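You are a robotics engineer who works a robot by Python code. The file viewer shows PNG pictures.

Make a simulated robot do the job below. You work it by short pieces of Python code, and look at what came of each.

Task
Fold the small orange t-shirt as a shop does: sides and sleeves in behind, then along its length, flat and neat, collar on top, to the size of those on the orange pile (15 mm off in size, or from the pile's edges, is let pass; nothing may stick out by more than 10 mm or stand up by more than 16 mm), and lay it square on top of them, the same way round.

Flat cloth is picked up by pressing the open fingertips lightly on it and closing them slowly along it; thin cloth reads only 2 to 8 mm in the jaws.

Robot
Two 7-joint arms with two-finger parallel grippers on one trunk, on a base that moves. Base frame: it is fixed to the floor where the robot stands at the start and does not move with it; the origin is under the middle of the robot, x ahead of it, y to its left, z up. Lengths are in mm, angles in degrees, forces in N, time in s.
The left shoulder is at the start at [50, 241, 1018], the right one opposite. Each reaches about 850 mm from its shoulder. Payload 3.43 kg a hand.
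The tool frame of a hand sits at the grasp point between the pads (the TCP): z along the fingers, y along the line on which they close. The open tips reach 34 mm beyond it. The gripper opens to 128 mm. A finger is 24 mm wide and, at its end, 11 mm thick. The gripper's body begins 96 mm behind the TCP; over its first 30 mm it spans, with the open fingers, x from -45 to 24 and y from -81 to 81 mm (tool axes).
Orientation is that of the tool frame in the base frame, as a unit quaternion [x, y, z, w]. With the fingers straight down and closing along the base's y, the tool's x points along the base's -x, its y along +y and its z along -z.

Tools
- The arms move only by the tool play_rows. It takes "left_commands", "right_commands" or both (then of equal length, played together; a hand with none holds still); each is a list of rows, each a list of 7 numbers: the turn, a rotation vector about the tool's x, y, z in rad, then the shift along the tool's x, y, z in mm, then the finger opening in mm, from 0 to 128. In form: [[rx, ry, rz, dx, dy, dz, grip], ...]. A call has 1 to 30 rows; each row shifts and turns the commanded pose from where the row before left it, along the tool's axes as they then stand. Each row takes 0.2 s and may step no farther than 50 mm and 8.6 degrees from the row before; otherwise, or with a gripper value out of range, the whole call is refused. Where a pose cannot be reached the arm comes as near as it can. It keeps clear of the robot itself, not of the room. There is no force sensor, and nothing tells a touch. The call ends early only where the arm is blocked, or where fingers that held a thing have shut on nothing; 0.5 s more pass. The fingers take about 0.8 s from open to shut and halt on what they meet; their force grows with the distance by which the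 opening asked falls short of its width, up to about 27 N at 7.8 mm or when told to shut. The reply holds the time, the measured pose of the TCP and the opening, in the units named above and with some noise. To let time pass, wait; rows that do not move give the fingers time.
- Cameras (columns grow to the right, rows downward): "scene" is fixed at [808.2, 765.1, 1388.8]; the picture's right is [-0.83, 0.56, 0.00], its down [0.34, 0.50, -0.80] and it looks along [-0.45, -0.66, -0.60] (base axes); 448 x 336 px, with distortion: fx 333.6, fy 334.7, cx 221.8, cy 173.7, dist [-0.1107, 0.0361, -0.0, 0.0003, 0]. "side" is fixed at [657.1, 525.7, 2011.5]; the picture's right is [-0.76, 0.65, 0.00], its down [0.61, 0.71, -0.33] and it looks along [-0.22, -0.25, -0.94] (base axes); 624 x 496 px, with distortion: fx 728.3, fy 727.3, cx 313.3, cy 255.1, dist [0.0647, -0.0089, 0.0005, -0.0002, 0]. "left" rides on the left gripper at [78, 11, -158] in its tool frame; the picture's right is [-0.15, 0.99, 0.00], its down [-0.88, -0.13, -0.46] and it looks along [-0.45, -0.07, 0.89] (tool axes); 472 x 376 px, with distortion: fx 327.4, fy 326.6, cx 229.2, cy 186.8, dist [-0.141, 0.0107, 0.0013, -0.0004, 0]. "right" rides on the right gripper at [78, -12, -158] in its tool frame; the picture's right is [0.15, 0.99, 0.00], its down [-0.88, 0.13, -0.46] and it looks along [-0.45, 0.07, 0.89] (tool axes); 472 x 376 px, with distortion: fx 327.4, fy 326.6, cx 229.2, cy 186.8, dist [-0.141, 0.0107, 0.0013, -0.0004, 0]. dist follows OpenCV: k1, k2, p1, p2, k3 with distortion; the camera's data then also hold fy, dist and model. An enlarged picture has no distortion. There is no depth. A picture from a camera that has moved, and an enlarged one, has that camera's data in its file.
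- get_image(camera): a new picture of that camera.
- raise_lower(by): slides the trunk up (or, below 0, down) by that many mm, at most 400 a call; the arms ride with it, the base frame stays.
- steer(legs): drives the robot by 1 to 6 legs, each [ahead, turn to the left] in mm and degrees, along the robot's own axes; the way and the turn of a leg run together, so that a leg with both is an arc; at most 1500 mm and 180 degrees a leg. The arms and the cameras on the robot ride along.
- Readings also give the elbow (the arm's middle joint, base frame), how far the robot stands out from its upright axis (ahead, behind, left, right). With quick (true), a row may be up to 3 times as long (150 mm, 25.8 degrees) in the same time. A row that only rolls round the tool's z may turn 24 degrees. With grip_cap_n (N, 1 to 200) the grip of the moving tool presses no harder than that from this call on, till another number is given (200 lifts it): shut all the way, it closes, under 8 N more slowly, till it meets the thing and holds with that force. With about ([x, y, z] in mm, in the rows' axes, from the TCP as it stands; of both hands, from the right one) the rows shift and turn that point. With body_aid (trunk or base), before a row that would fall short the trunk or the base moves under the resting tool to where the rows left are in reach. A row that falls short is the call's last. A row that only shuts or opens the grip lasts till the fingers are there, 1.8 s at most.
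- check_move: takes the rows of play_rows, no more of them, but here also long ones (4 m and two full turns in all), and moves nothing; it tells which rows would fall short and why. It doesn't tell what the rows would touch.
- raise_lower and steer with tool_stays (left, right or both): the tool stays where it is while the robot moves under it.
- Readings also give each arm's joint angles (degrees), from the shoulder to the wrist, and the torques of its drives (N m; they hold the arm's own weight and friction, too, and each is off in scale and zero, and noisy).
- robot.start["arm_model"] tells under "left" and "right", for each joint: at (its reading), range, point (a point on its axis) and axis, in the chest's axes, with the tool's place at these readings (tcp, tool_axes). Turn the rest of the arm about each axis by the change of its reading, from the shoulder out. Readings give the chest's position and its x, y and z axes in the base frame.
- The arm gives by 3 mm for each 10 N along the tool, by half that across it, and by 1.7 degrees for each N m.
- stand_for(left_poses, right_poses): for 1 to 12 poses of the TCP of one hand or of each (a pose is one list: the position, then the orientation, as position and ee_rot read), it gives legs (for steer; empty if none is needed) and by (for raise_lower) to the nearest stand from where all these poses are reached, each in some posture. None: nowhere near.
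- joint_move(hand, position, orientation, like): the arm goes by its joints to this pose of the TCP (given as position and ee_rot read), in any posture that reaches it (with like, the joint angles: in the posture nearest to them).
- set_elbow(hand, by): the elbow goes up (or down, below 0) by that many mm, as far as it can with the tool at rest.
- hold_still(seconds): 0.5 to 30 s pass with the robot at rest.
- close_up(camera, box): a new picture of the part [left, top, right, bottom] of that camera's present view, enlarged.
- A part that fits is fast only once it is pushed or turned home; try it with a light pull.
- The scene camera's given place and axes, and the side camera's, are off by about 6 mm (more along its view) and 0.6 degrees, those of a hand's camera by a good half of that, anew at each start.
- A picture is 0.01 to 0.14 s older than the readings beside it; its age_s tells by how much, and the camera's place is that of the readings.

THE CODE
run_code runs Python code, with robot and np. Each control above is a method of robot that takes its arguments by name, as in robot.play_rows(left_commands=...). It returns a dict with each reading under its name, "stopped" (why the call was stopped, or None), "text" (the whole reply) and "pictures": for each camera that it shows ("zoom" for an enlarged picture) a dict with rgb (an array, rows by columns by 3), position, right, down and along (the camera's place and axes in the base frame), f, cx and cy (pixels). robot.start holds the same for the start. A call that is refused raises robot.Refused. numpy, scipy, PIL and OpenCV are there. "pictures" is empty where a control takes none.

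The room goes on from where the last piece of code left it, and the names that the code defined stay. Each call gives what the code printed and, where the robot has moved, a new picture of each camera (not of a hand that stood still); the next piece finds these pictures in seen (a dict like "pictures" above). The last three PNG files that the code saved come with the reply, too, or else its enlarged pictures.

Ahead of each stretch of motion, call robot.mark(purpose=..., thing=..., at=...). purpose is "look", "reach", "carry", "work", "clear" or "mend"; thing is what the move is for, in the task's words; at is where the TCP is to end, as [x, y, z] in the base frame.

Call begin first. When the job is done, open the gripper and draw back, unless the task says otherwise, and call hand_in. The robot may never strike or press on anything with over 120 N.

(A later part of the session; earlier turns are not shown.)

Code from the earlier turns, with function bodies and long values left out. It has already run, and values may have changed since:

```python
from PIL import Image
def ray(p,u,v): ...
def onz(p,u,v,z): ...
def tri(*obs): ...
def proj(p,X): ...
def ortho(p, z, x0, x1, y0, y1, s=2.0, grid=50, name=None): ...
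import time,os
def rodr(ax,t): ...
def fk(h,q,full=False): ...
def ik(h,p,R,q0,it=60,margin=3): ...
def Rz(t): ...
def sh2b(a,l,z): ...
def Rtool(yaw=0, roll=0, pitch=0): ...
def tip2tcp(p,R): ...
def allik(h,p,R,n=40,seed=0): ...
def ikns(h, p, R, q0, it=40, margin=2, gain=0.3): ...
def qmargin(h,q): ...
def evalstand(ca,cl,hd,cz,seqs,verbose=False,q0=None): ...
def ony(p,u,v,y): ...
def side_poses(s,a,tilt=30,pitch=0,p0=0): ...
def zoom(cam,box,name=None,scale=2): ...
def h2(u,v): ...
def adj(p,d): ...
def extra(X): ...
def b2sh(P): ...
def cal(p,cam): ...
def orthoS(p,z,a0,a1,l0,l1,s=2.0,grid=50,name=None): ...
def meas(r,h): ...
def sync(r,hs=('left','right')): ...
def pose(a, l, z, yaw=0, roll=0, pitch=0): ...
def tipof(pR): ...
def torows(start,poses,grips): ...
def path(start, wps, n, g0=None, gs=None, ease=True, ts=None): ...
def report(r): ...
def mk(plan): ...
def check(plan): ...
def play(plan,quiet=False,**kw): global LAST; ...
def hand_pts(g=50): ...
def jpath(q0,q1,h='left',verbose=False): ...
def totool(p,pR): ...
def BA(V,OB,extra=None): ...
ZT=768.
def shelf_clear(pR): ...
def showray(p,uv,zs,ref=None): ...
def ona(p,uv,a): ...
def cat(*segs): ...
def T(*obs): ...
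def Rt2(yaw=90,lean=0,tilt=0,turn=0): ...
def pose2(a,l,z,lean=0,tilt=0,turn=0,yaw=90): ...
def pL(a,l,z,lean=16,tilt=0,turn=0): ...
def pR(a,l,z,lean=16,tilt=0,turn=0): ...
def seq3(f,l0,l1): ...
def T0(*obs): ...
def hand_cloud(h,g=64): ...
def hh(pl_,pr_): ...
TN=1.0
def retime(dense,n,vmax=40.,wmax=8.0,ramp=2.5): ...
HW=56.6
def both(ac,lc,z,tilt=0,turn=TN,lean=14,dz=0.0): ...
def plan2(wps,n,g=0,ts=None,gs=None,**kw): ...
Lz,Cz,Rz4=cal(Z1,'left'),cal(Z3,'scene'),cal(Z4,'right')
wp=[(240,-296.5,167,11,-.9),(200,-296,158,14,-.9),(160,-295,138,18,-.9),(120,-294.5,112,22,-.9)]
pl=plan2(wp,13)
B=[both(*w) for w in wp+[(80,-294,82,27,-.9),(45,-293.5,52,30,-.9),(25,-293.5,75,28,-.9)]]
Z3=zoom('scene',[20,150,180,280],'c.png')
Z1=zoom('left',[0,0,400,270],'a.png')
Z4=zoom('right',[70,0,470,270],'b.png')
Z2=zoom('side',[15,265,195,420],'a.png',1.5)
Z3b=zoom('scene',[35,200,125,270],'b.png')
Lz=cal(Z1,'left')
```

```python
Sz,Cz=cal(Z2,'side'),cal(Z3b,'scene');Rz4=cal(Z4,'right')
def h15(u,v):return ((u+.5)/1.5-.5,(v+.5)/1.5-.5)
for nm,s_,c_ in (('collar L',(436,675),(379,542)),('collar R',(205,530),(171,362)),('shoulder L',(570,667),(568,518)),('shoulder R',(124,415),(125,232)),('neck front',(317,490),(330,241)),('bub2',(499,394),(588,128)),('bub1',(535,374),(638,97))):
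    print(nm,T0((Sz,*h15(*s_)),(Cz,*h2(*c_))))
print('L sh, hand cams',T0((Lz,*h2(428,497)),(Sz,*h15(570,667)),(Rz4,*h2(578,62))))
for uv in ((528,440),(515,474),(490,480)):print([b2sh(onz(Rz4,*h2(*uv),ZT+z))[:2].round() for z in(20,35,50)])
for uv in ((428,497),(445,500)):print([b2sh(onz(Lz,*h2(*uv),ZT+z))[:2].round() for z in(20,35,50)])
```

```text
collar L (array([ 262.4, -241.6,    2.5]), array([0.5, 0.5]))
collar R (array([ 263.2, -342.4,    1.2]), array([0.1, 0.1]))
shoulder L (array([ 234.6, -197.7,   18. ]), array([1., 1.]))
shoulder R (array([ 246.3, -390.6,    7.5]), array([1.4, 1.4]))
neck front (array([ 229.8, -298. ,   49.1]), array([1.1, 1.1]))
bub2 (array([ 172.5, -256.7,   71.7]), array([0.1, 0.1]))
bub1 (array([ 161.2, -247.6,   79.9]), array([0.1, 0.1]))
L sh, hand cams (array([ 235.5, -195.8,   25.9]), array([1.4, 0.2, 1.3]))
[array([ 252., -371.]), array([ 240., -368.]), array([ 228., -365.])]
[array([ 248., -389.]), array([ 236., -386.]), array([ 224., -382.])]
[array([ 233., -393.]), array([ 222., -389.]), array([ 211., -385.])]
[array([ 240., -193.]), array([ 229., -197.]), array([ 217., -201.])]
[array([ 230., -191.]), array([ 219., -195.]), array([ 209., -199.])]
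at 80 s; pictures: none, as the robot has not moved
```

```python
pl=plan2([(82,-294,82,27,-.9),(47,-293.5,54,30,-.9)],8)
rr=check(pl)
if 'every row is in reach' in rr['text']:
    robot.mark(purpose='carry',thing='folded t-shirt, lay it on the orange pile',at=[float(x) for x in pl['left'][0][-1][0]])
    r=play(pl)
    Z3=zoom('scene',[45,160,175,265],'b.png');Z2=zoom('side',[25,235,205,400],'a.png',1.5)
    _=orthoS(cal(Z2,'side'),822,0,260,-420,-170,3.4,10,'c.png')
```

```text
left_commands 8 max step 19.5 1.8
right_commands 8 max step 19.5 1.8
every row is in reach
left tip [  48.  -237.2   53.8] err [ 0.1 -0.3  0.3] rot [ 0.   0.  -0.1] gap 7.2 q [  79.    9. -111.  114. -143.   75.   29.] tq [9.53, -0.49, 8.31, 2.2, -0.51, -0.05, 0.01]
right tip [  45.9 -349.8   54.4] err [-0.2  0.3 -0.1] rot [ 0.1  0.1 -0.1] gap 6.9 q [  85.   62. -120.  132. -148.   47.   -4.] tq [7.66, 0.24, 4.81, 1.53, -0.33, -0.11, -0.01]
clock 81.8 stopped None chest [209.1, 62.1, 1199.9] [206.0, 61.2, 13.5]
at 82 s; pictures: scene, right, left, side, b.png, a.png, c.png
```

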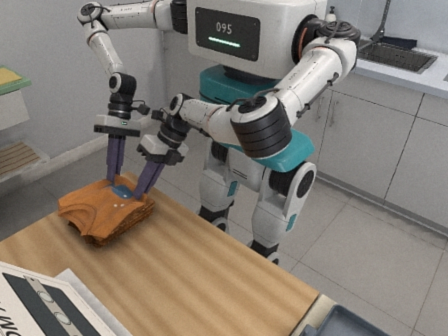

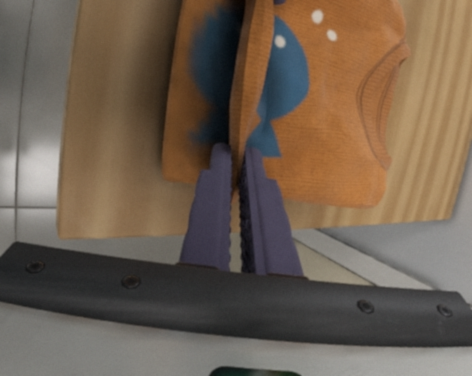

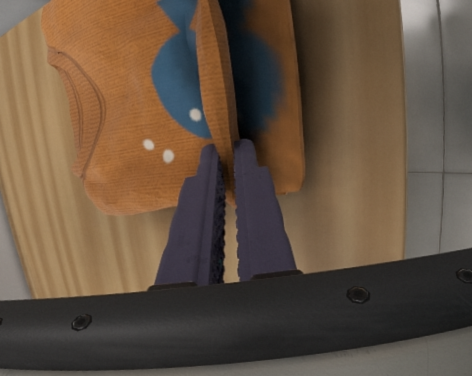

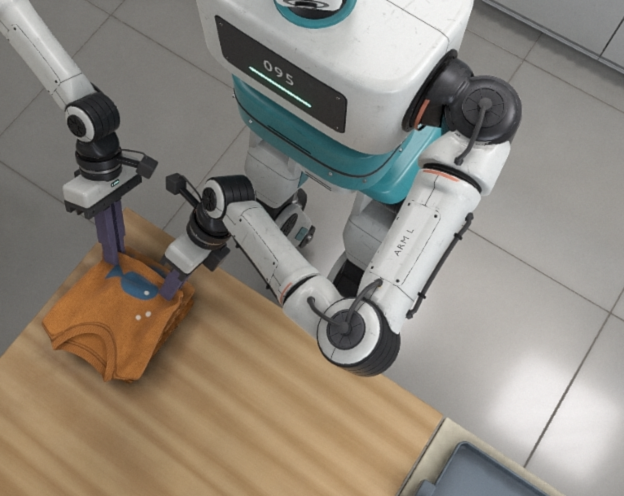

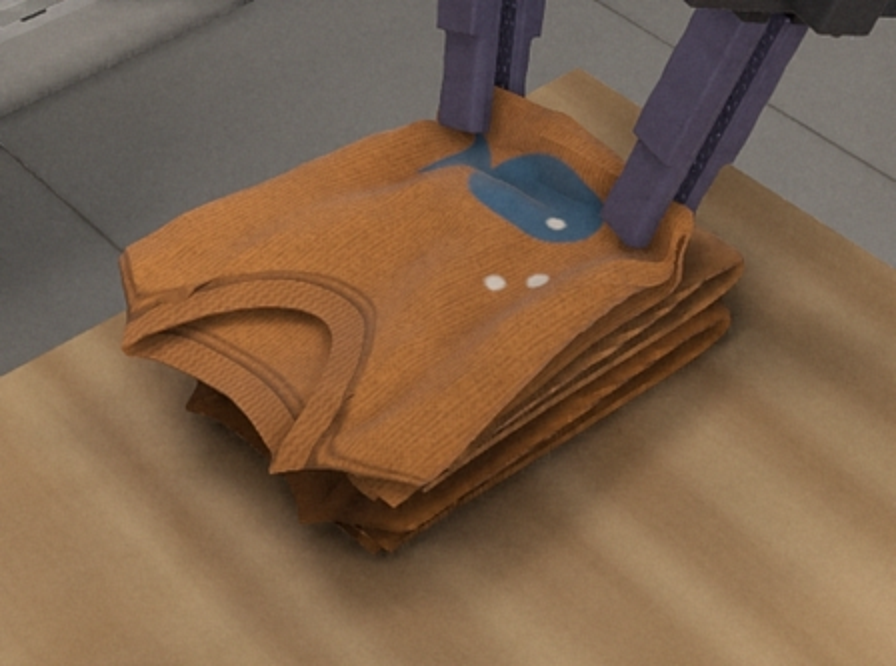

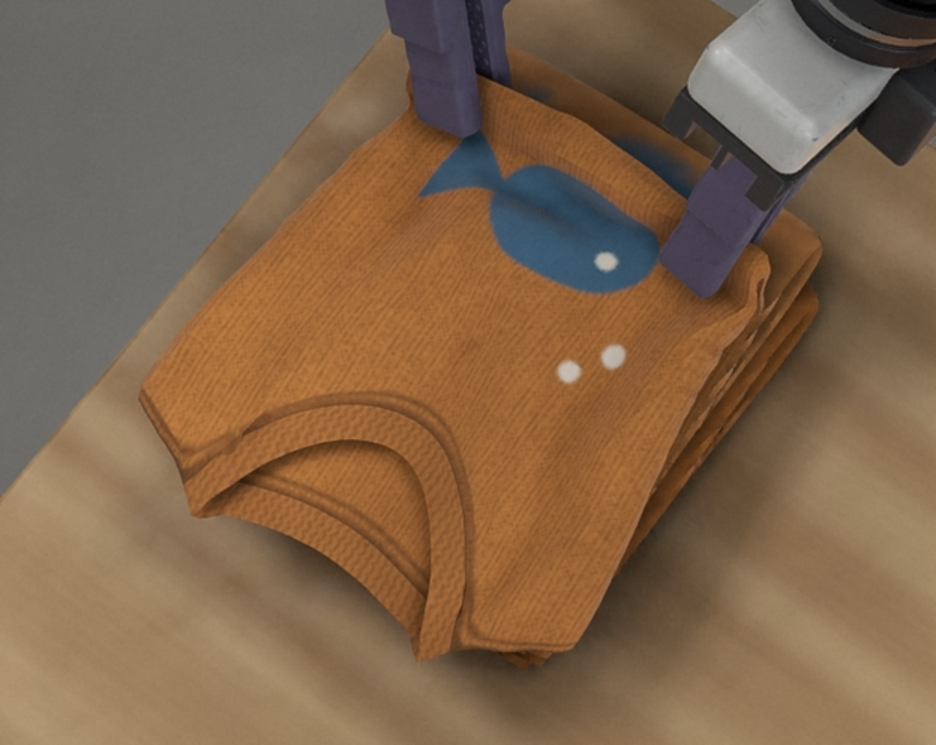

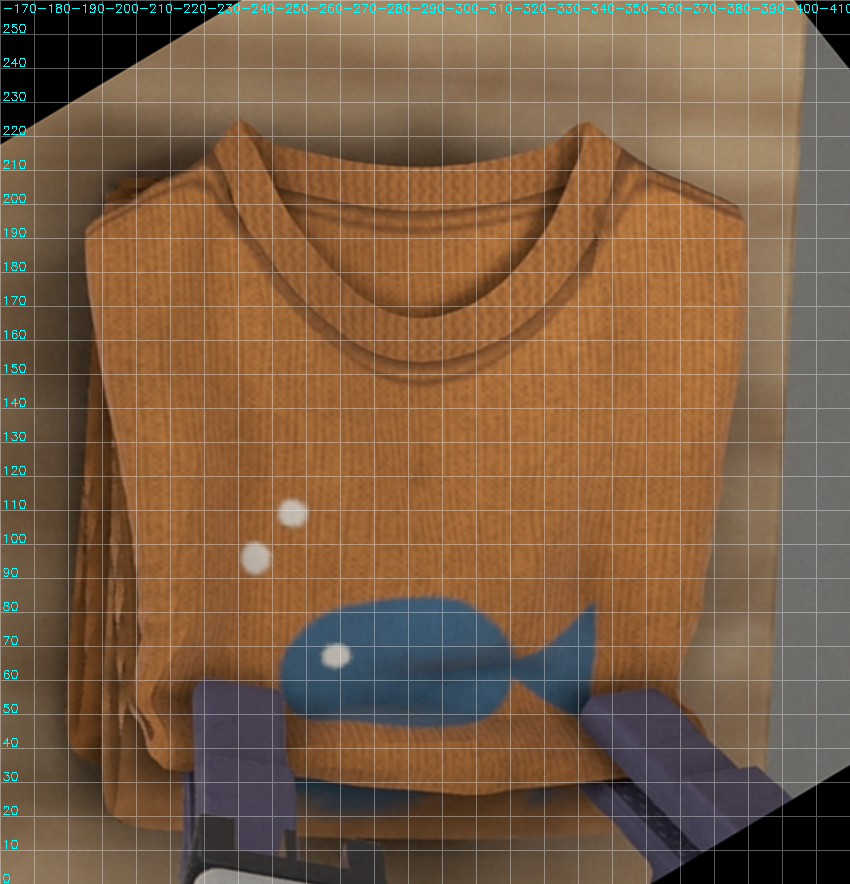

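```python
Sz,Cz=cal(Z2,'side'),cal(Z3,'scene')
for nm,s_,c_ in (('collar L',(418,661),(271,473)),('collar R',(192,516),(122,351)),('shoulder L',(572,650),(425,487)),('shoulder R',(139,395),(120,256)),('bub2',(569,372),(495,283)),('bub1',(613,357),(538,281)),('eye',(605,262),(556,224)),('tail2',(418,197),(418,173))):
    print(nm,T0((Sz,*h15(*s_)),(Cz,*h2(*c_))))
_=zoom('scene',[80,195,160,255],'a.png');_=zoom('left',[40,90,260,250],'b.png');_=zoom('right',[200,90,420,250],'c.png')
```

```text
collar L (array([ 224.6, -241.9,   48.4]), array([0.1, 0.1]))
collar R (array([ 224.4, -344.3,   50.1]), array([0.1, 0.1]))
shoulder L (array([ 191.4, -197.5,   42. ]), array([1.4, 1.4]))
shoulder R (array([ 198.5, -384.4,   60.7]), array([0.2, 0.2]))
bub2 (array([ 109.4, -255.5,   54.9]), array([0.1, 0.1]))
bub1 (array([  95.9, -245.7,   51.9]), array([0.1, 0.1]))
eye (array([  67.1, -269.9,   50.9]), array([0.1, 0.1]))
tail2 (array([  82.6, -345.7,   50.7]), array([0., 0.]))
at 82 s; pictures: a.png, b.png, c.png
```

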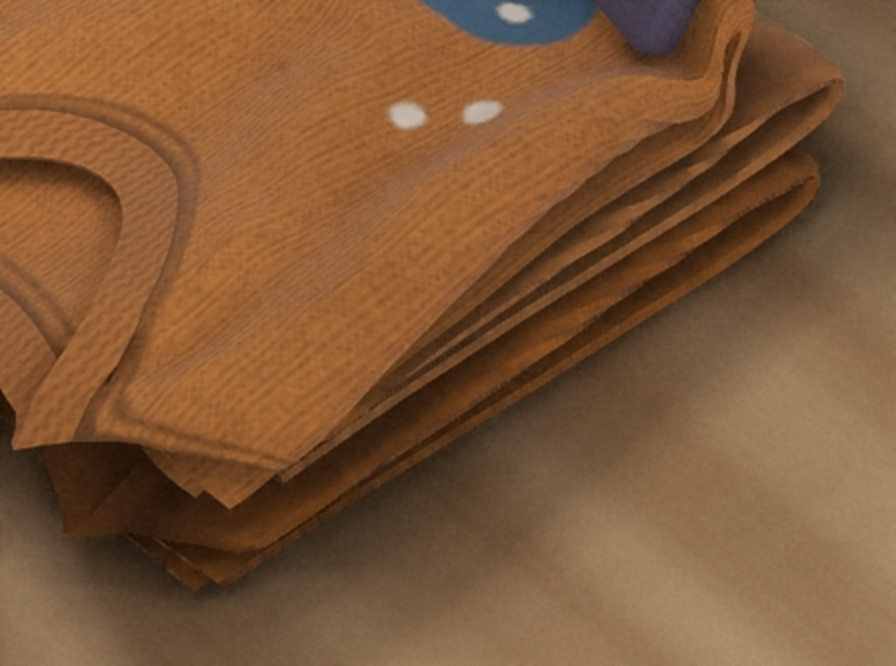

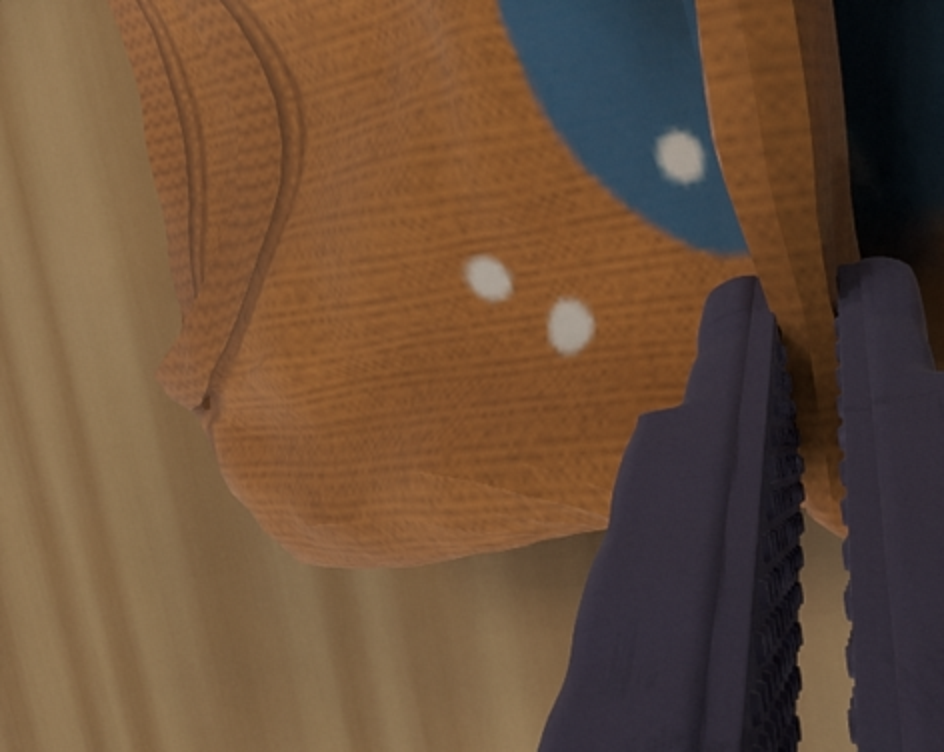

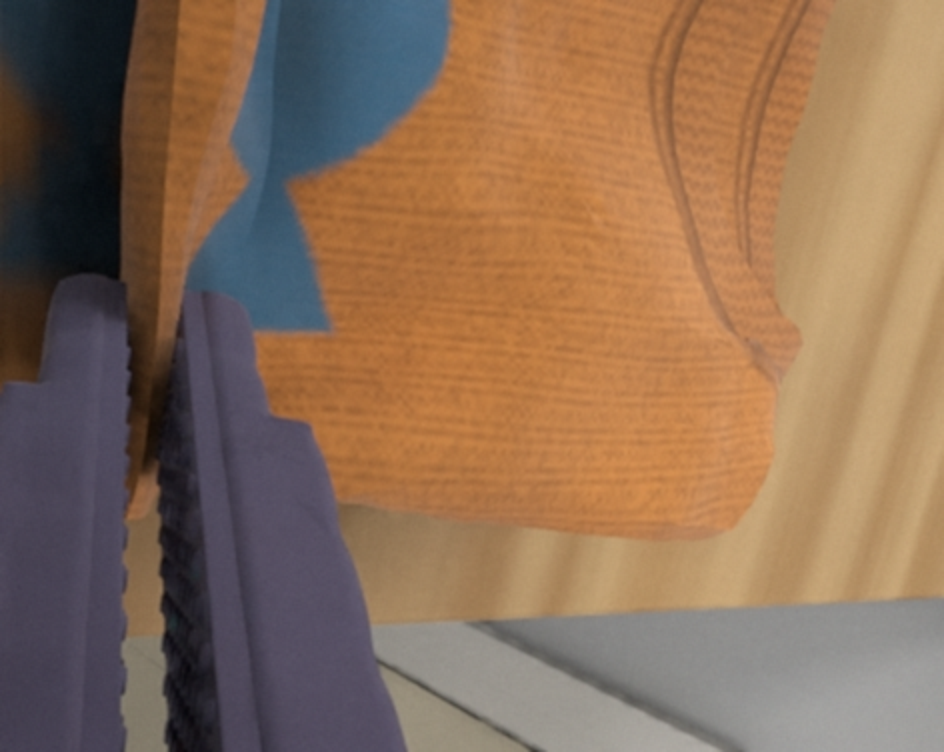

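```python
import shutil,importlib.util,scipy
print({n:shutil.which(n) for n in('gcc','cc','clang')},{n:importlib.util.find_spec(n) is not None for n in('numba',)},np.__version__,scipy.__version__)
t=time.time();A=np.random.rand(6000,3).astype(np.float32);I=np.random.randint(0,6000,6000)
for i in range(2000):B=A[I]-A;n_=np.sqrt((B*B).sum(1))
print((time.time()-t)/2000*1e6,'us')
```

```text
{'gcc': None, 'cc': None, 'clang': None} {'numba': False} 2.3.5 1.16.1
150.4652500152588 us
at 82 s; pictures: none, as the robot has not moved
```

```python
def both(ac,lc,z,tilt=0,turn=TN,lean=14,D=0.0):
    t=np.radians(turn);w=HW-D;da=-np.sin(t)*w;dl=np.cos(t)*w
    return pL(ac+da,lc+dl,z-.5,lean,tilt,turn),pR(ac-da,lc-dl,z+.5,lean,tilt,turn)
wp=[(95,-294,108,24,-.9,16,6),(165,-295,182,14,-.9,19,17),(222,-296,220,7,-.9,21.5,26),(262,-297,218,8,-.9,22,28)]
pl=plan2(wp,17)
d_=[hh(a_,b_) for a_,b_ in zip(pl['left'][0],pl['right'][0])];print(d_)
rr=check(pl)
if 'every row is in reach' in rr['text'] and min(d_)>=22:
    robot.mark(purpose='mend',thing='folded t-shirt, bring the sleeves back in',at=[float(x) for x in pl['left'][0][-1][0]])
    r=play(pl)
    Z3=zoom('scene',[0,130,170,280],'c.png');Z1=zoom('left',[100,0,400,230],'a.png');Z4=zoom('right',[70,0,370,230],'b.png')
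```

```text
[27, 27, 29, 30, 30, 31, 31, 31, 32, 32, 33, 35, 34, 33, 33, 33, 33]
left_commands 17 max step 21.5 2.5
right_commands 17 max step 21.5 2.6
every row is in reach
left tip [ 262.4 -268.6  216.9] err [ 0.  -0.3 -0.5] rot [ 0.3 -0.1 -0.3] gap 7.2 q [ 91.   0. -84.  46. -85.  74. -43.] tq [15.92, -0.55, 7.89, 1.89, 0.18, -0.86, 0.1]
right tip [ 261.5 -327.   218.5] err [-0.1 -1.2  0.1] rot [-0.3 -0.1  0. ] gap 6.9 q [  99.   27. -102.   58.  -62.   72.  -69.] tq [16.83, -1.35, 5.97, -1.04, 0.57, -0.41, 0.1]
clock 85.8 stopped None chest [209.1, 62.1, 1199.0] [205.9, 61.2, 13.5]
at 87 s; pictures: scene, right, left, side, c.png, a.png, b.png
```

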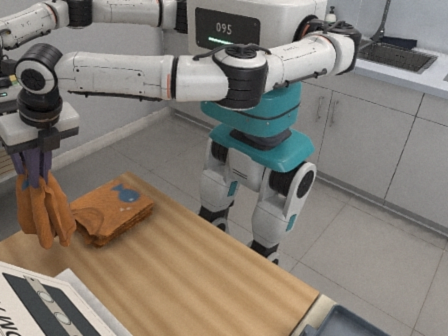

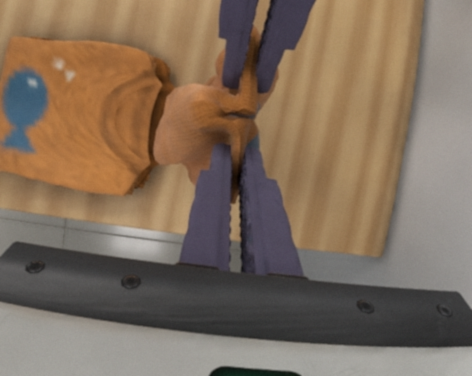

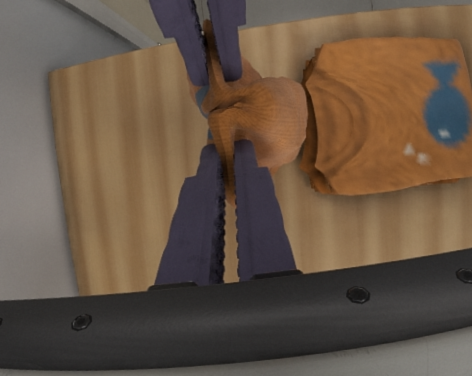

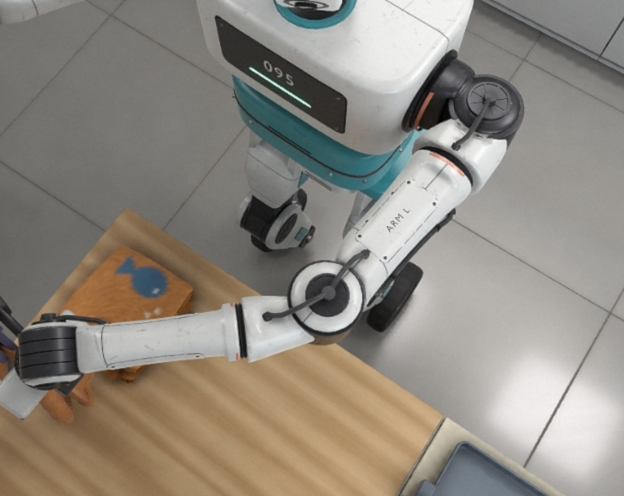

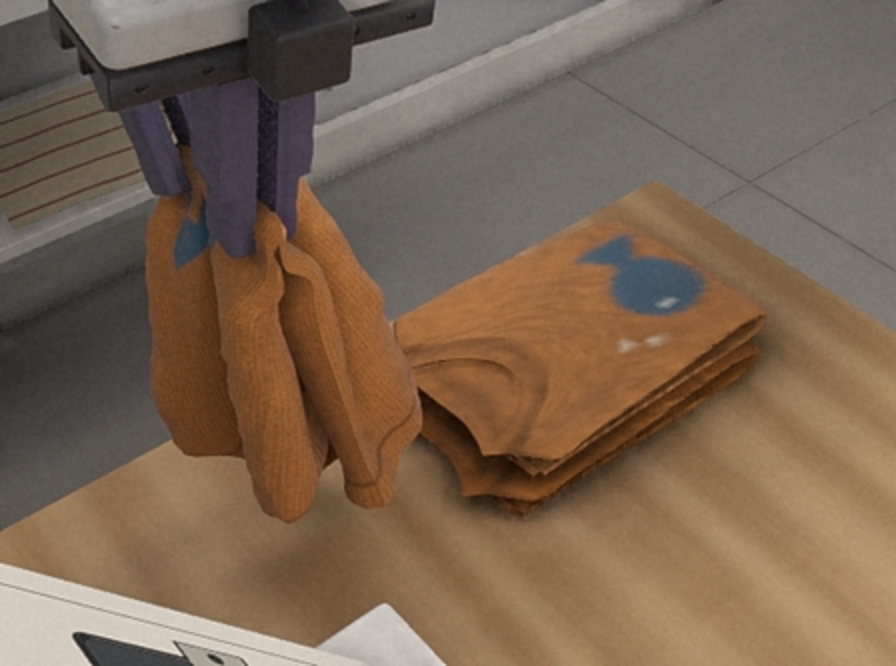

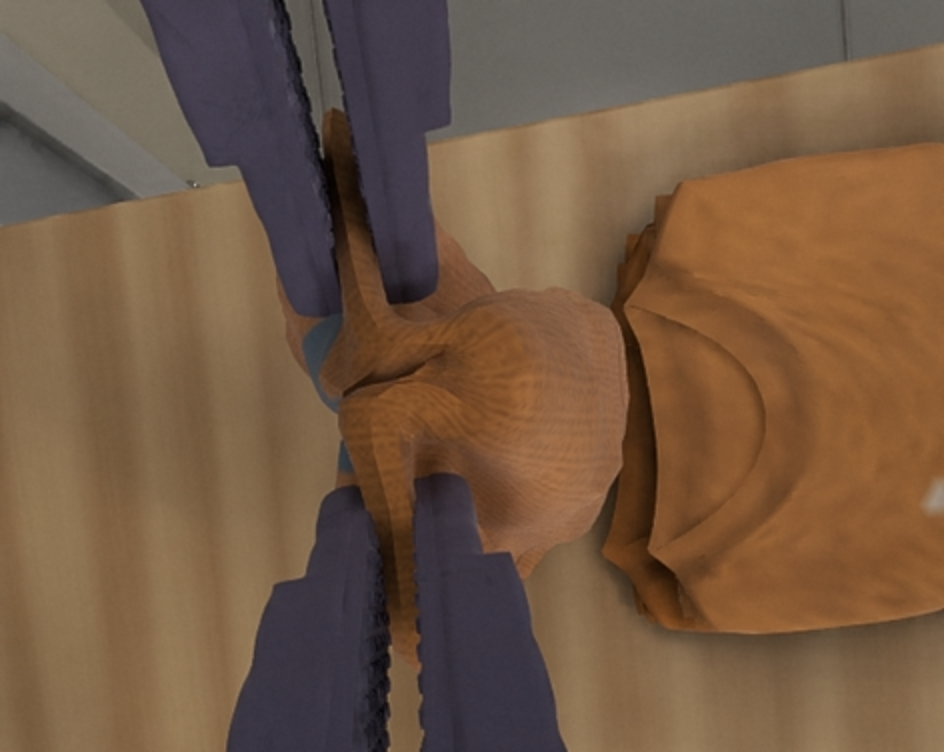

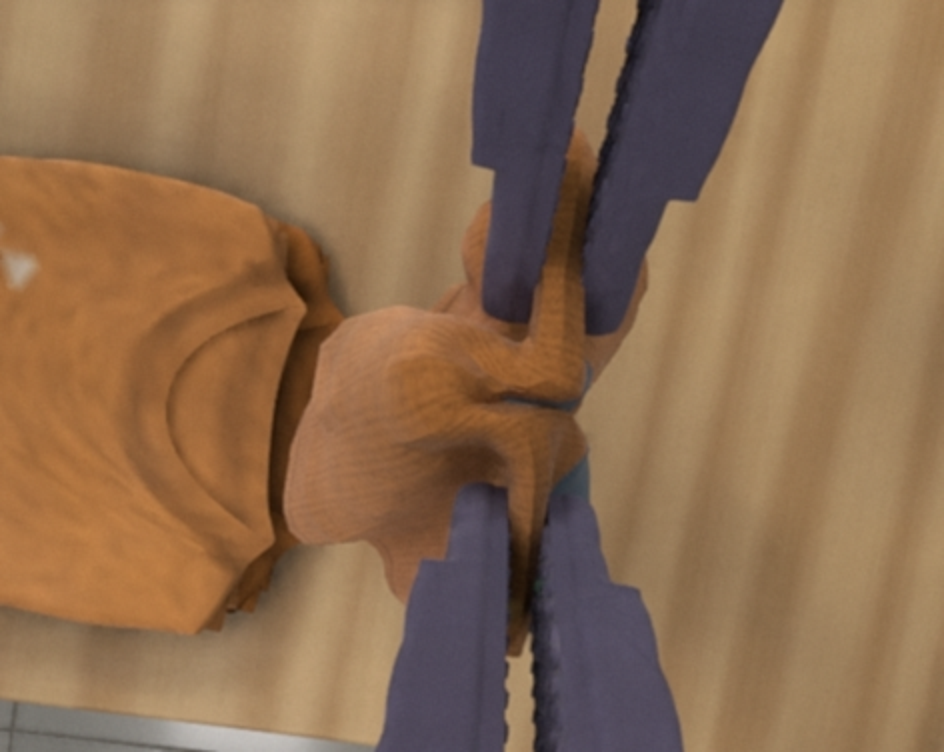

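```python
zs=zoom('side',[25,235,205,400],'s1.png',2)
zc=zoom('scene',[45,160,175,265],'s2.png',2)
pl_=robot.get_image(camera='left')['pictures']['left'];pr_=robot.get_image(camera='right')['pictures']['right']
im=np.hstack([pl_['rgb'],pr_['rgb']]);Image.fromarray(im).resize((int(im.shape[1]*1.5),int(im.shape[0]*1.5)),Image.BICUBIC).save('s3.png')
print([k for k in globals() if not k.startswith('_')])
import os;print(sorted(os.listdir('.')))
```

```text
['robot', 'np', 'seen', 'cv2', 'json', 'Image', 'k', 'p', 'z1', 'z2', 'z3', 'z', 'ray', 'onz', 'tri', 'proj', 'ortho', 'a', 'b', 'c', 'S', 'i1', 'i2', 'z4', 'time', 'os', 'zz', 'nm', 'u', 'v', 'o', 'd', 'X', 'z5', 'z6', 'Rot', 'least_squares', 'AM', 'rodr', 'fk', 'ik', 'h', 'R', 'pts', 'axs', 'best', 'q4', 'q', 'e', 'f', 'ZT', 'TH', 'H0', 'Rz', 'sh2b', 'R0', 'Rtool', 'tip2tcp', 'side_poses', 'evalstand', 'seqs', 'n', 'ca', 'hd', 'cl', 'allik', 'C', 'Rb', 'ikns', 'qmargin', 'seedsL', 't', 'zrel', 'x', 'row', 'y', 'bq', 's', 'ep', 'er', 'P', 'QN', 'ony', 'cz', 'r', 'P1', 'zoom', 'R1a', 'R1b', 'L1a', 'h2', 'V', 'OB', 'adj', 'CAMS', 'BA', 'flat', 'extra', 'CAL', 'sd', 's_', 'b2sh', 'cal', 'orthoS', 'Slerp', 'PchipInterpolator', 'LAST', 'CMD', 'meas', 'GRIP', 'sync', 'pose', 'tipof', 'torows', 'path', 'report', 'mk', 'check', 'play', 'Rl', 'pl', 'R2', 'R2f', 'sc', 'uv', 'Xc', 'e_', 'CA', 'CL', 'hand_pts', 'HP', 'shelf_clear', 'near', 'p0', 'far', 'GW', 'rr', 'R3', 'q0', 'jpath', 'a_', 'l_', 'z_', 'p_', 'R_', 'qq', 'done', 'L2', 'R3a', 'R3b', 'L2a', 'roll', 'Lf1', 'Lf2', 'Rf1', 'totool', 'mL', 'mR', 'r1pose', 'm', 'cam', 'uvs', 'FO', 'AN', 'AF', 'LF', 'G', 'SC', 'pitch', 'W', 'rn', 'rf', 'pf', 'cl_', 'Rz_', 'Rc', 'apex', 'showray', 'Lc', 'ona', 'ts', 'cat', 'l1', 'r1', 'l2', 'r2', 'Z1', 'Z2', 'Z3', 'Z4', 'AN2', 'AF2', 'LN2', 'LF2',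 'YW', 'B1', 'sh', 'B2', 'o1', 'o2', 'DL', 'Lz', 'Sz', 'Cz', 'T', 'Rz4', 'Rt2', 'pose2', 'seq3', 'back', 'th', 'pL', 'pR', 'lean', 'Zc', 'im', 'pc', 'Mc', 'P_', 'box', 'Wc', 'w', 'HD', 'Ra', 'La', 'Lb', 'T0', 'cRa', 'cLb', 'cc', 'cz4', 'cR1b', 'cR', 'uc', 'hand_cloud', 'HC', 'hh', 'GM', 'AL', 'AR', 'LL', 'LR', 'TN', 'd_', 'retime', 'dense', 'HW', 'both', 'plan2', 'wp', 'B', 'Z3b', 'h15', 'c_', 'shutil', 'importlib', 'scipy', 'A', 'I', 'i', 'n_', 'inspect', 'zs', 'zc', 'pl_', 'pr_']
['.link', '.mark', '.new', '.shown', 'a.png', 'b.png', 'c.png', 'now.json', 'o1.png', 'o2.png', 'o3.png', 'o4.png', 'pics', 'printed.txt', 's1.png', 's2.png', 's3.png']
at 87 s; pictures: s1.png, s2.png, s3.png
```

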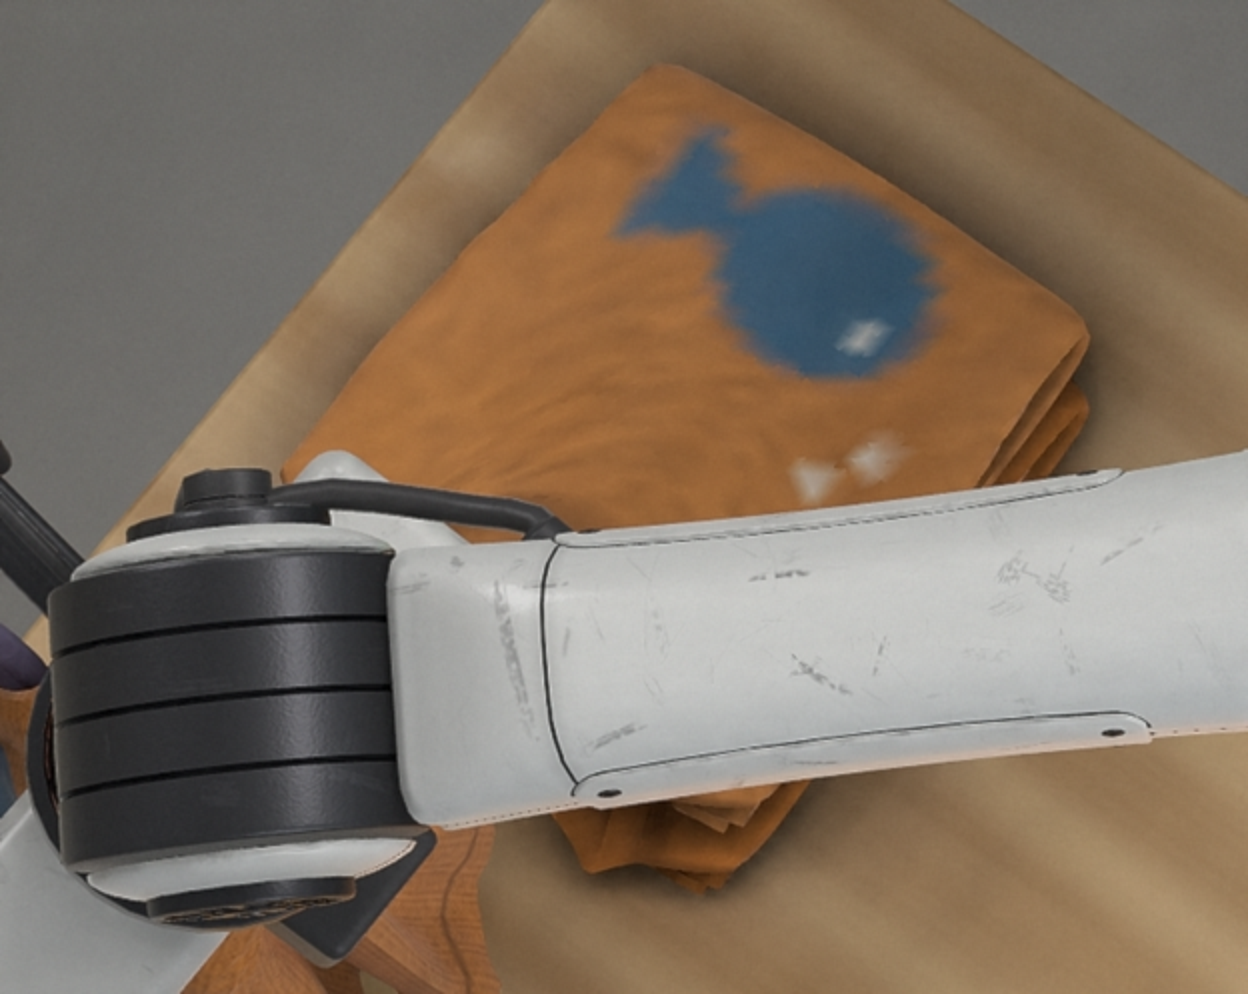

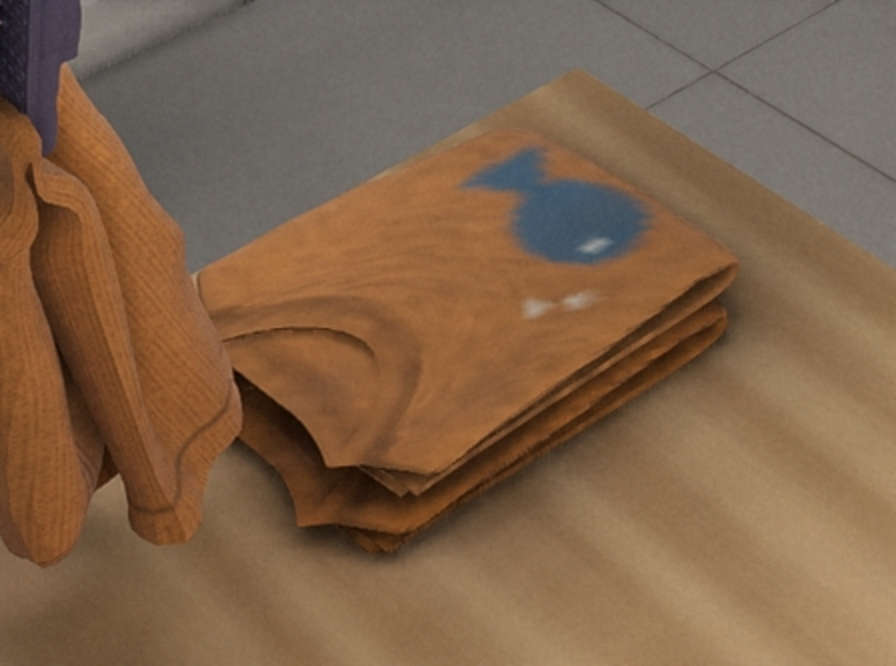

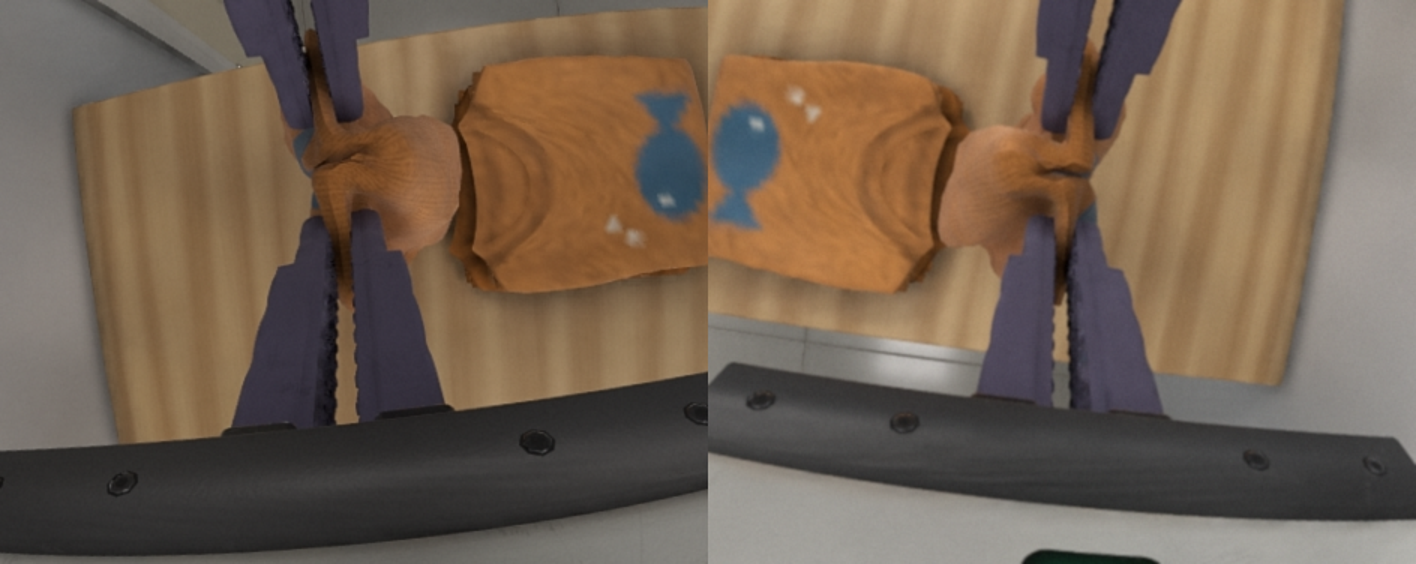

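```python
S0=cal(robot.start['pictures']['side'],'side');C0=cal(robot.start['pictures']['scene'],'scene')
S1=cal(robot.get_image(camera='side')['pictures']['side'],'side');C1=cal(robot.get_image(camera='scene')['pictures']['scene'],'scene')
ims=[orthoS(p,ZT+34,-30,260,-430,-170,2.2,50) for p in (S0,S1,C0,C1)]
Image.fromarray(np.vstack([np.hstack(ims[:2]),np.hstack(ims[2:])])).save('s1.png')
ims=[orthoS(p,ZT+34,-30,260,-430,-170,2.5,50) for p in (cal(pl_,'left'),cal(pr_,'right'))]
Image.fromarray(np.hstack(ims)).save('s2.png')
for k in ['z1','z2','z3','z4','z5','z6']:
    v=globals().get(k);print(k,type(v), v.keys() if isinstance(v,dict) else None)
```

```text
z1 <class 'dict'> dict_keys(['stopped', 'text', '1.50 times; it has an f, cx and cy of its own', 'pictures'])
z2 <class 'dict'> dict_keys(['stopped', 'text', '1.41 times; it has an f, cx and cy of its own', 'pictures'])
z3 <class 'dict'> dict_keys(['stopped', 'text', '2.93 times; it has an f, cx and cy of its own', 'pictures'])
z4 <class 'dict'> dict_keys(['stopped', 'text', '2.08 times; it has an f, cx and cy of its own', 'pictures'])
z5 <class 'dict'> dict_keys(['stopped', 'text', '1.04 times; it has an f, cx and cy of its own', 'pictures'])
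z6 <class 'dict'> dict_keys(['stopped', 'text', '1.60 times; it has an f, cx and cy of its own', 'pictures'])
at 87 s; pictures: s1.png, s2.png
```

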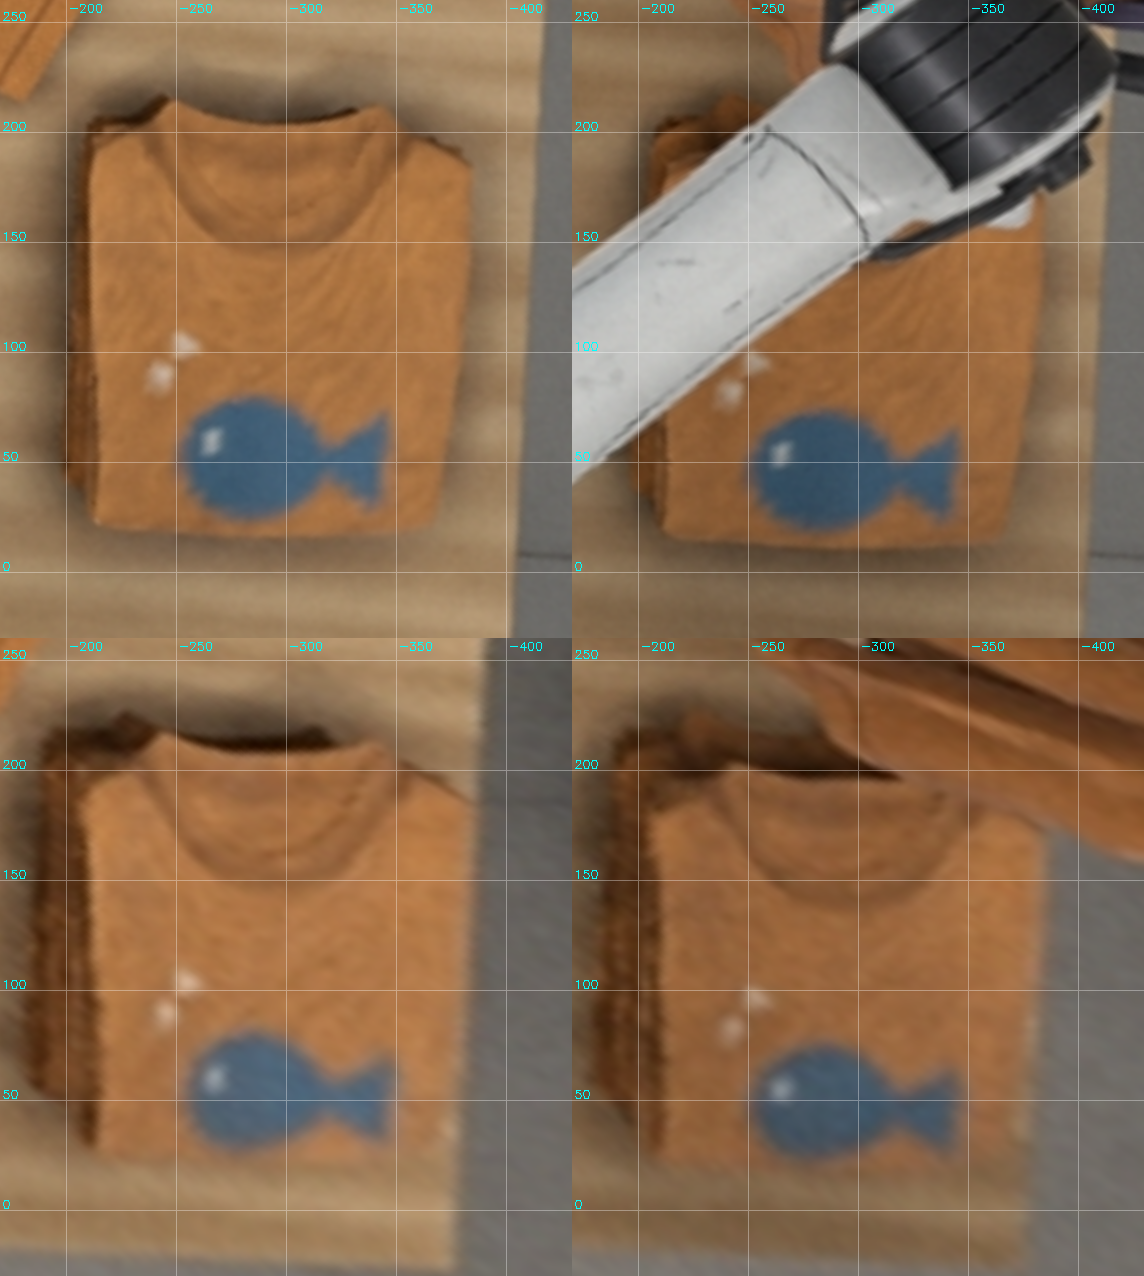

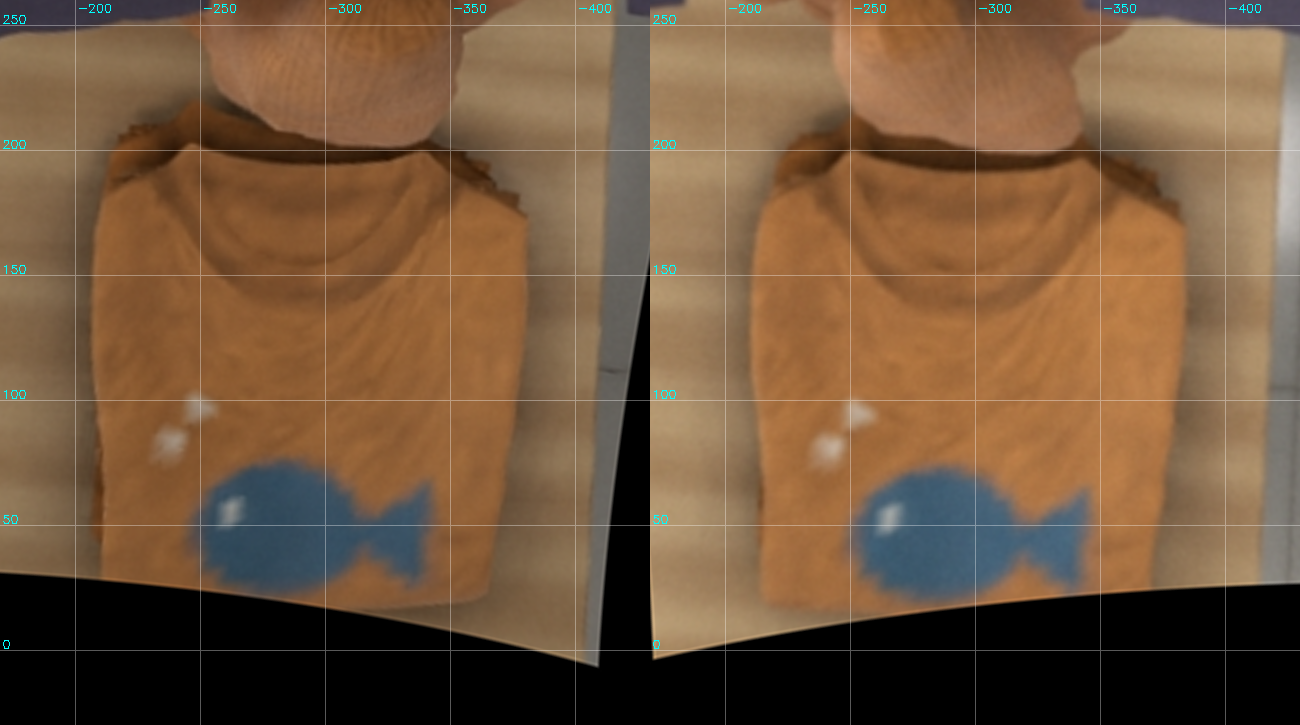

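```python
ZL=cal(zoom('left',[280,20,472,215],'s1.png',2),'left')
ZR=cal(zoom('right',[0,20,192,215],'s2.png',2),'right')
ZC=cal(zoom('scene',[65,165,165,255],'s3.png',2),'scene')
print(ZL['rgb'].shape,ZR['rgb'].shape,ZC['rgb'].shape)
```

```text
(376, 472, 3) (376, 472, 3) (333, 448, 3)
at 87 s; pictures: s1.png, s2.png, s3.png
```

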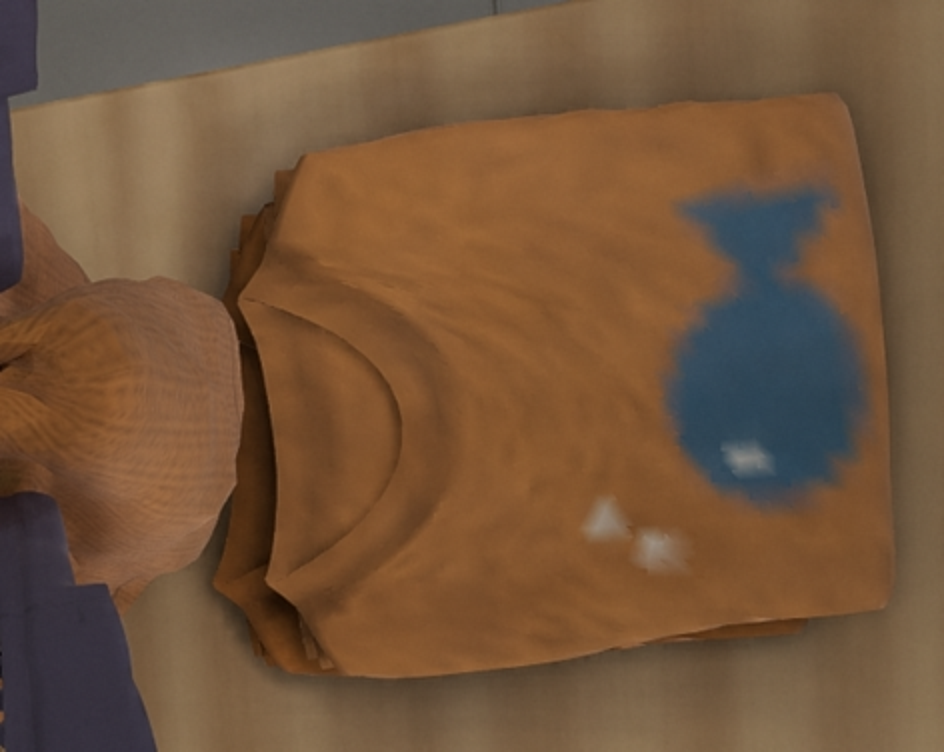

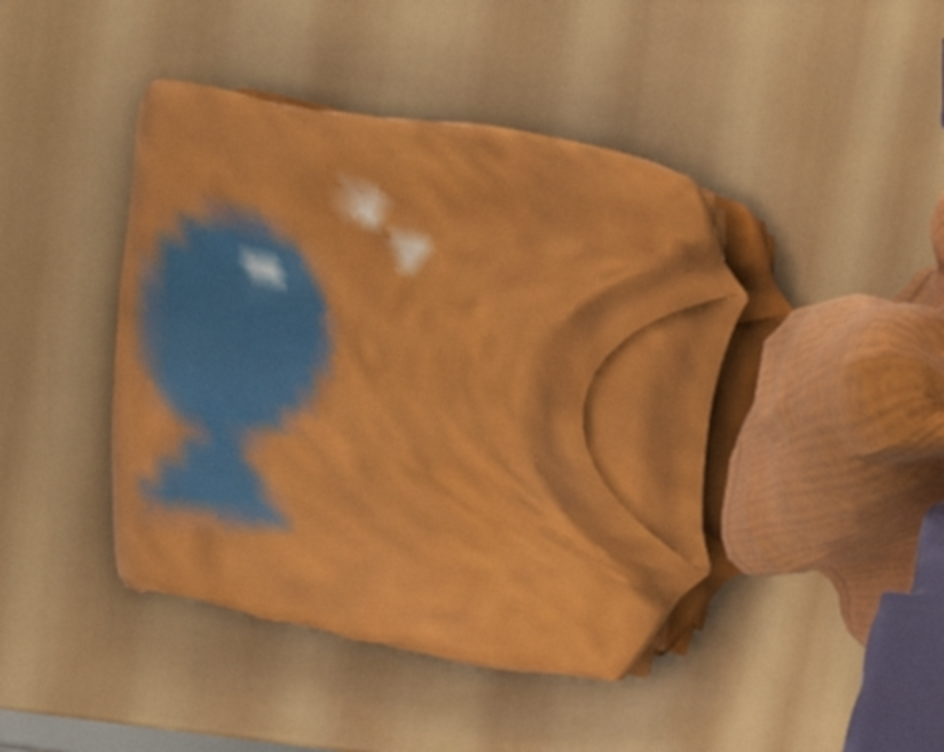

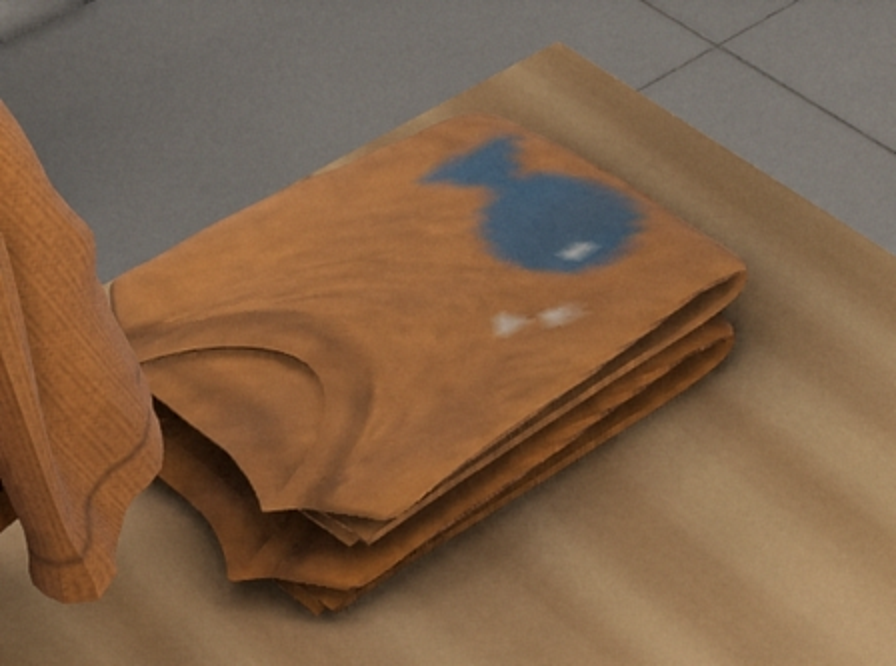

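```python
print('eye',T((ZL,(747,457)),(ZR,(262,268)),(ZC,(579,250))))
print('bub1',T((ZL,(657,549)),(ZR,(363,205)),(ZC,(558,316))))
print('bub2',T((ZL,(604,522)),(ZR,(410,250)),(ZC,(508,323))))
print('tipL top',T((ZL,(266,583)),(ZR,(747,298)),(ZC,(262,510))))
print('tipR top',T((ZL,(237,301)),(ZR,(710,570))))
print('shoulder R top',T((ZL,(303,155)),(ZR,(617,680))))
print('shoulder L top',T((ZL,(340,674)),(ZR,(697,183)),(ZC,(392,519))))
print('tipL low',T((ZL,(213,587)),(ZC,(230,580))))
print('corner near L',T((ZL,(886,606)),(ZR,(152,82)),(ZC,(745,268))))
print('corner near R',T((ZL,(840,97)),(ZR,(120,580))))
for k in ['z1','z2','z3','z4','z5','z6']:
    v=globals()[k]['pictures']['zoom'];print(k,v['rgb'].shape,np.round(v['position']),round(v['f']),round(v['cx']),round(v['cy']))
Image.fromarray(Z3b['rgb']).resize((896,666),Image.BICUBIC).save('s1.png')
```

```text
eye (array([  53.2, -264.1,   32.3]), array([2. , 1.9, 0.4]))
bub1 (array([  81.8, -240.1,   34. ]), array([2.2, 2.3, 1. ]))
bub2 (array([  96. , -251.2,   33.9]), array([2.4, 2.2, 0.5]))
tipL top (array([ 201.3, -247.5,   28.4]), array([2.7, 2.6, 0.8]))
tipR top (array([ 196.6, -344.5,    4.8]), array([1., 1.]))
shoulder R top (array([ 168.1, -388.3,    6.8]), array([1.3, 1.3]))
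shoulder L top (array([ 179.5, -212.2,   27.1]), array([3. , 2.5, 2.4]))
tipL low (array([ 220. , -245.4,   12.3]), array([0.2, 0.2]))
corner near L (array([  17.7, -212.4,   27.8]), array([2.6, 2.5, 1. ]))
corner near R (array([   1. , -371.9,   -2.4]), array([1.1, 1.1]))
z1 (497, 624, 3) [ 657.  526. 2012.] 1092 464 125
z2 (333, 448, 3) [ 808.  765. 1389.] 470 334 70
z3 (497, 624, 3) [ 657.  526. 2012.] 2132 873 73
z4 (333, 448, 3) [ 808.  765. 1389.] 694 494 -54
z5 (333, 448, 3) [ 808.  765. 1389.] 348 187 193
z6 (497, 624, 3) [ 657.  526. 2012.] 1164 133 405
at 87 s; pictures: s1.png
```

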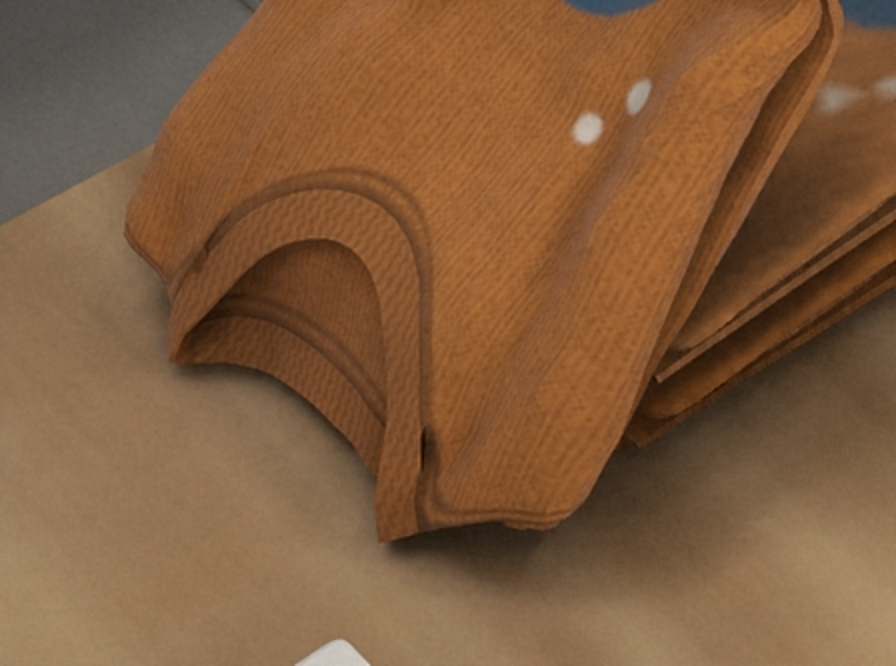

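```python
ZC2=cal(zoom('scene',[0,110,140,260],'s1.png',2.5),'scene')
ZS2=cal(zoom('side',[0,280,200,480],'s2.png',1.6),'side')
Image.fromarray(robot.get_image(camera='scene')['pictures']['scene']['rgb']).resize((1120,840),Image.BICUBIC).save('s3.png')
```

```text
at 87 s; pictures: s1.png, s2.png, s3.png
```

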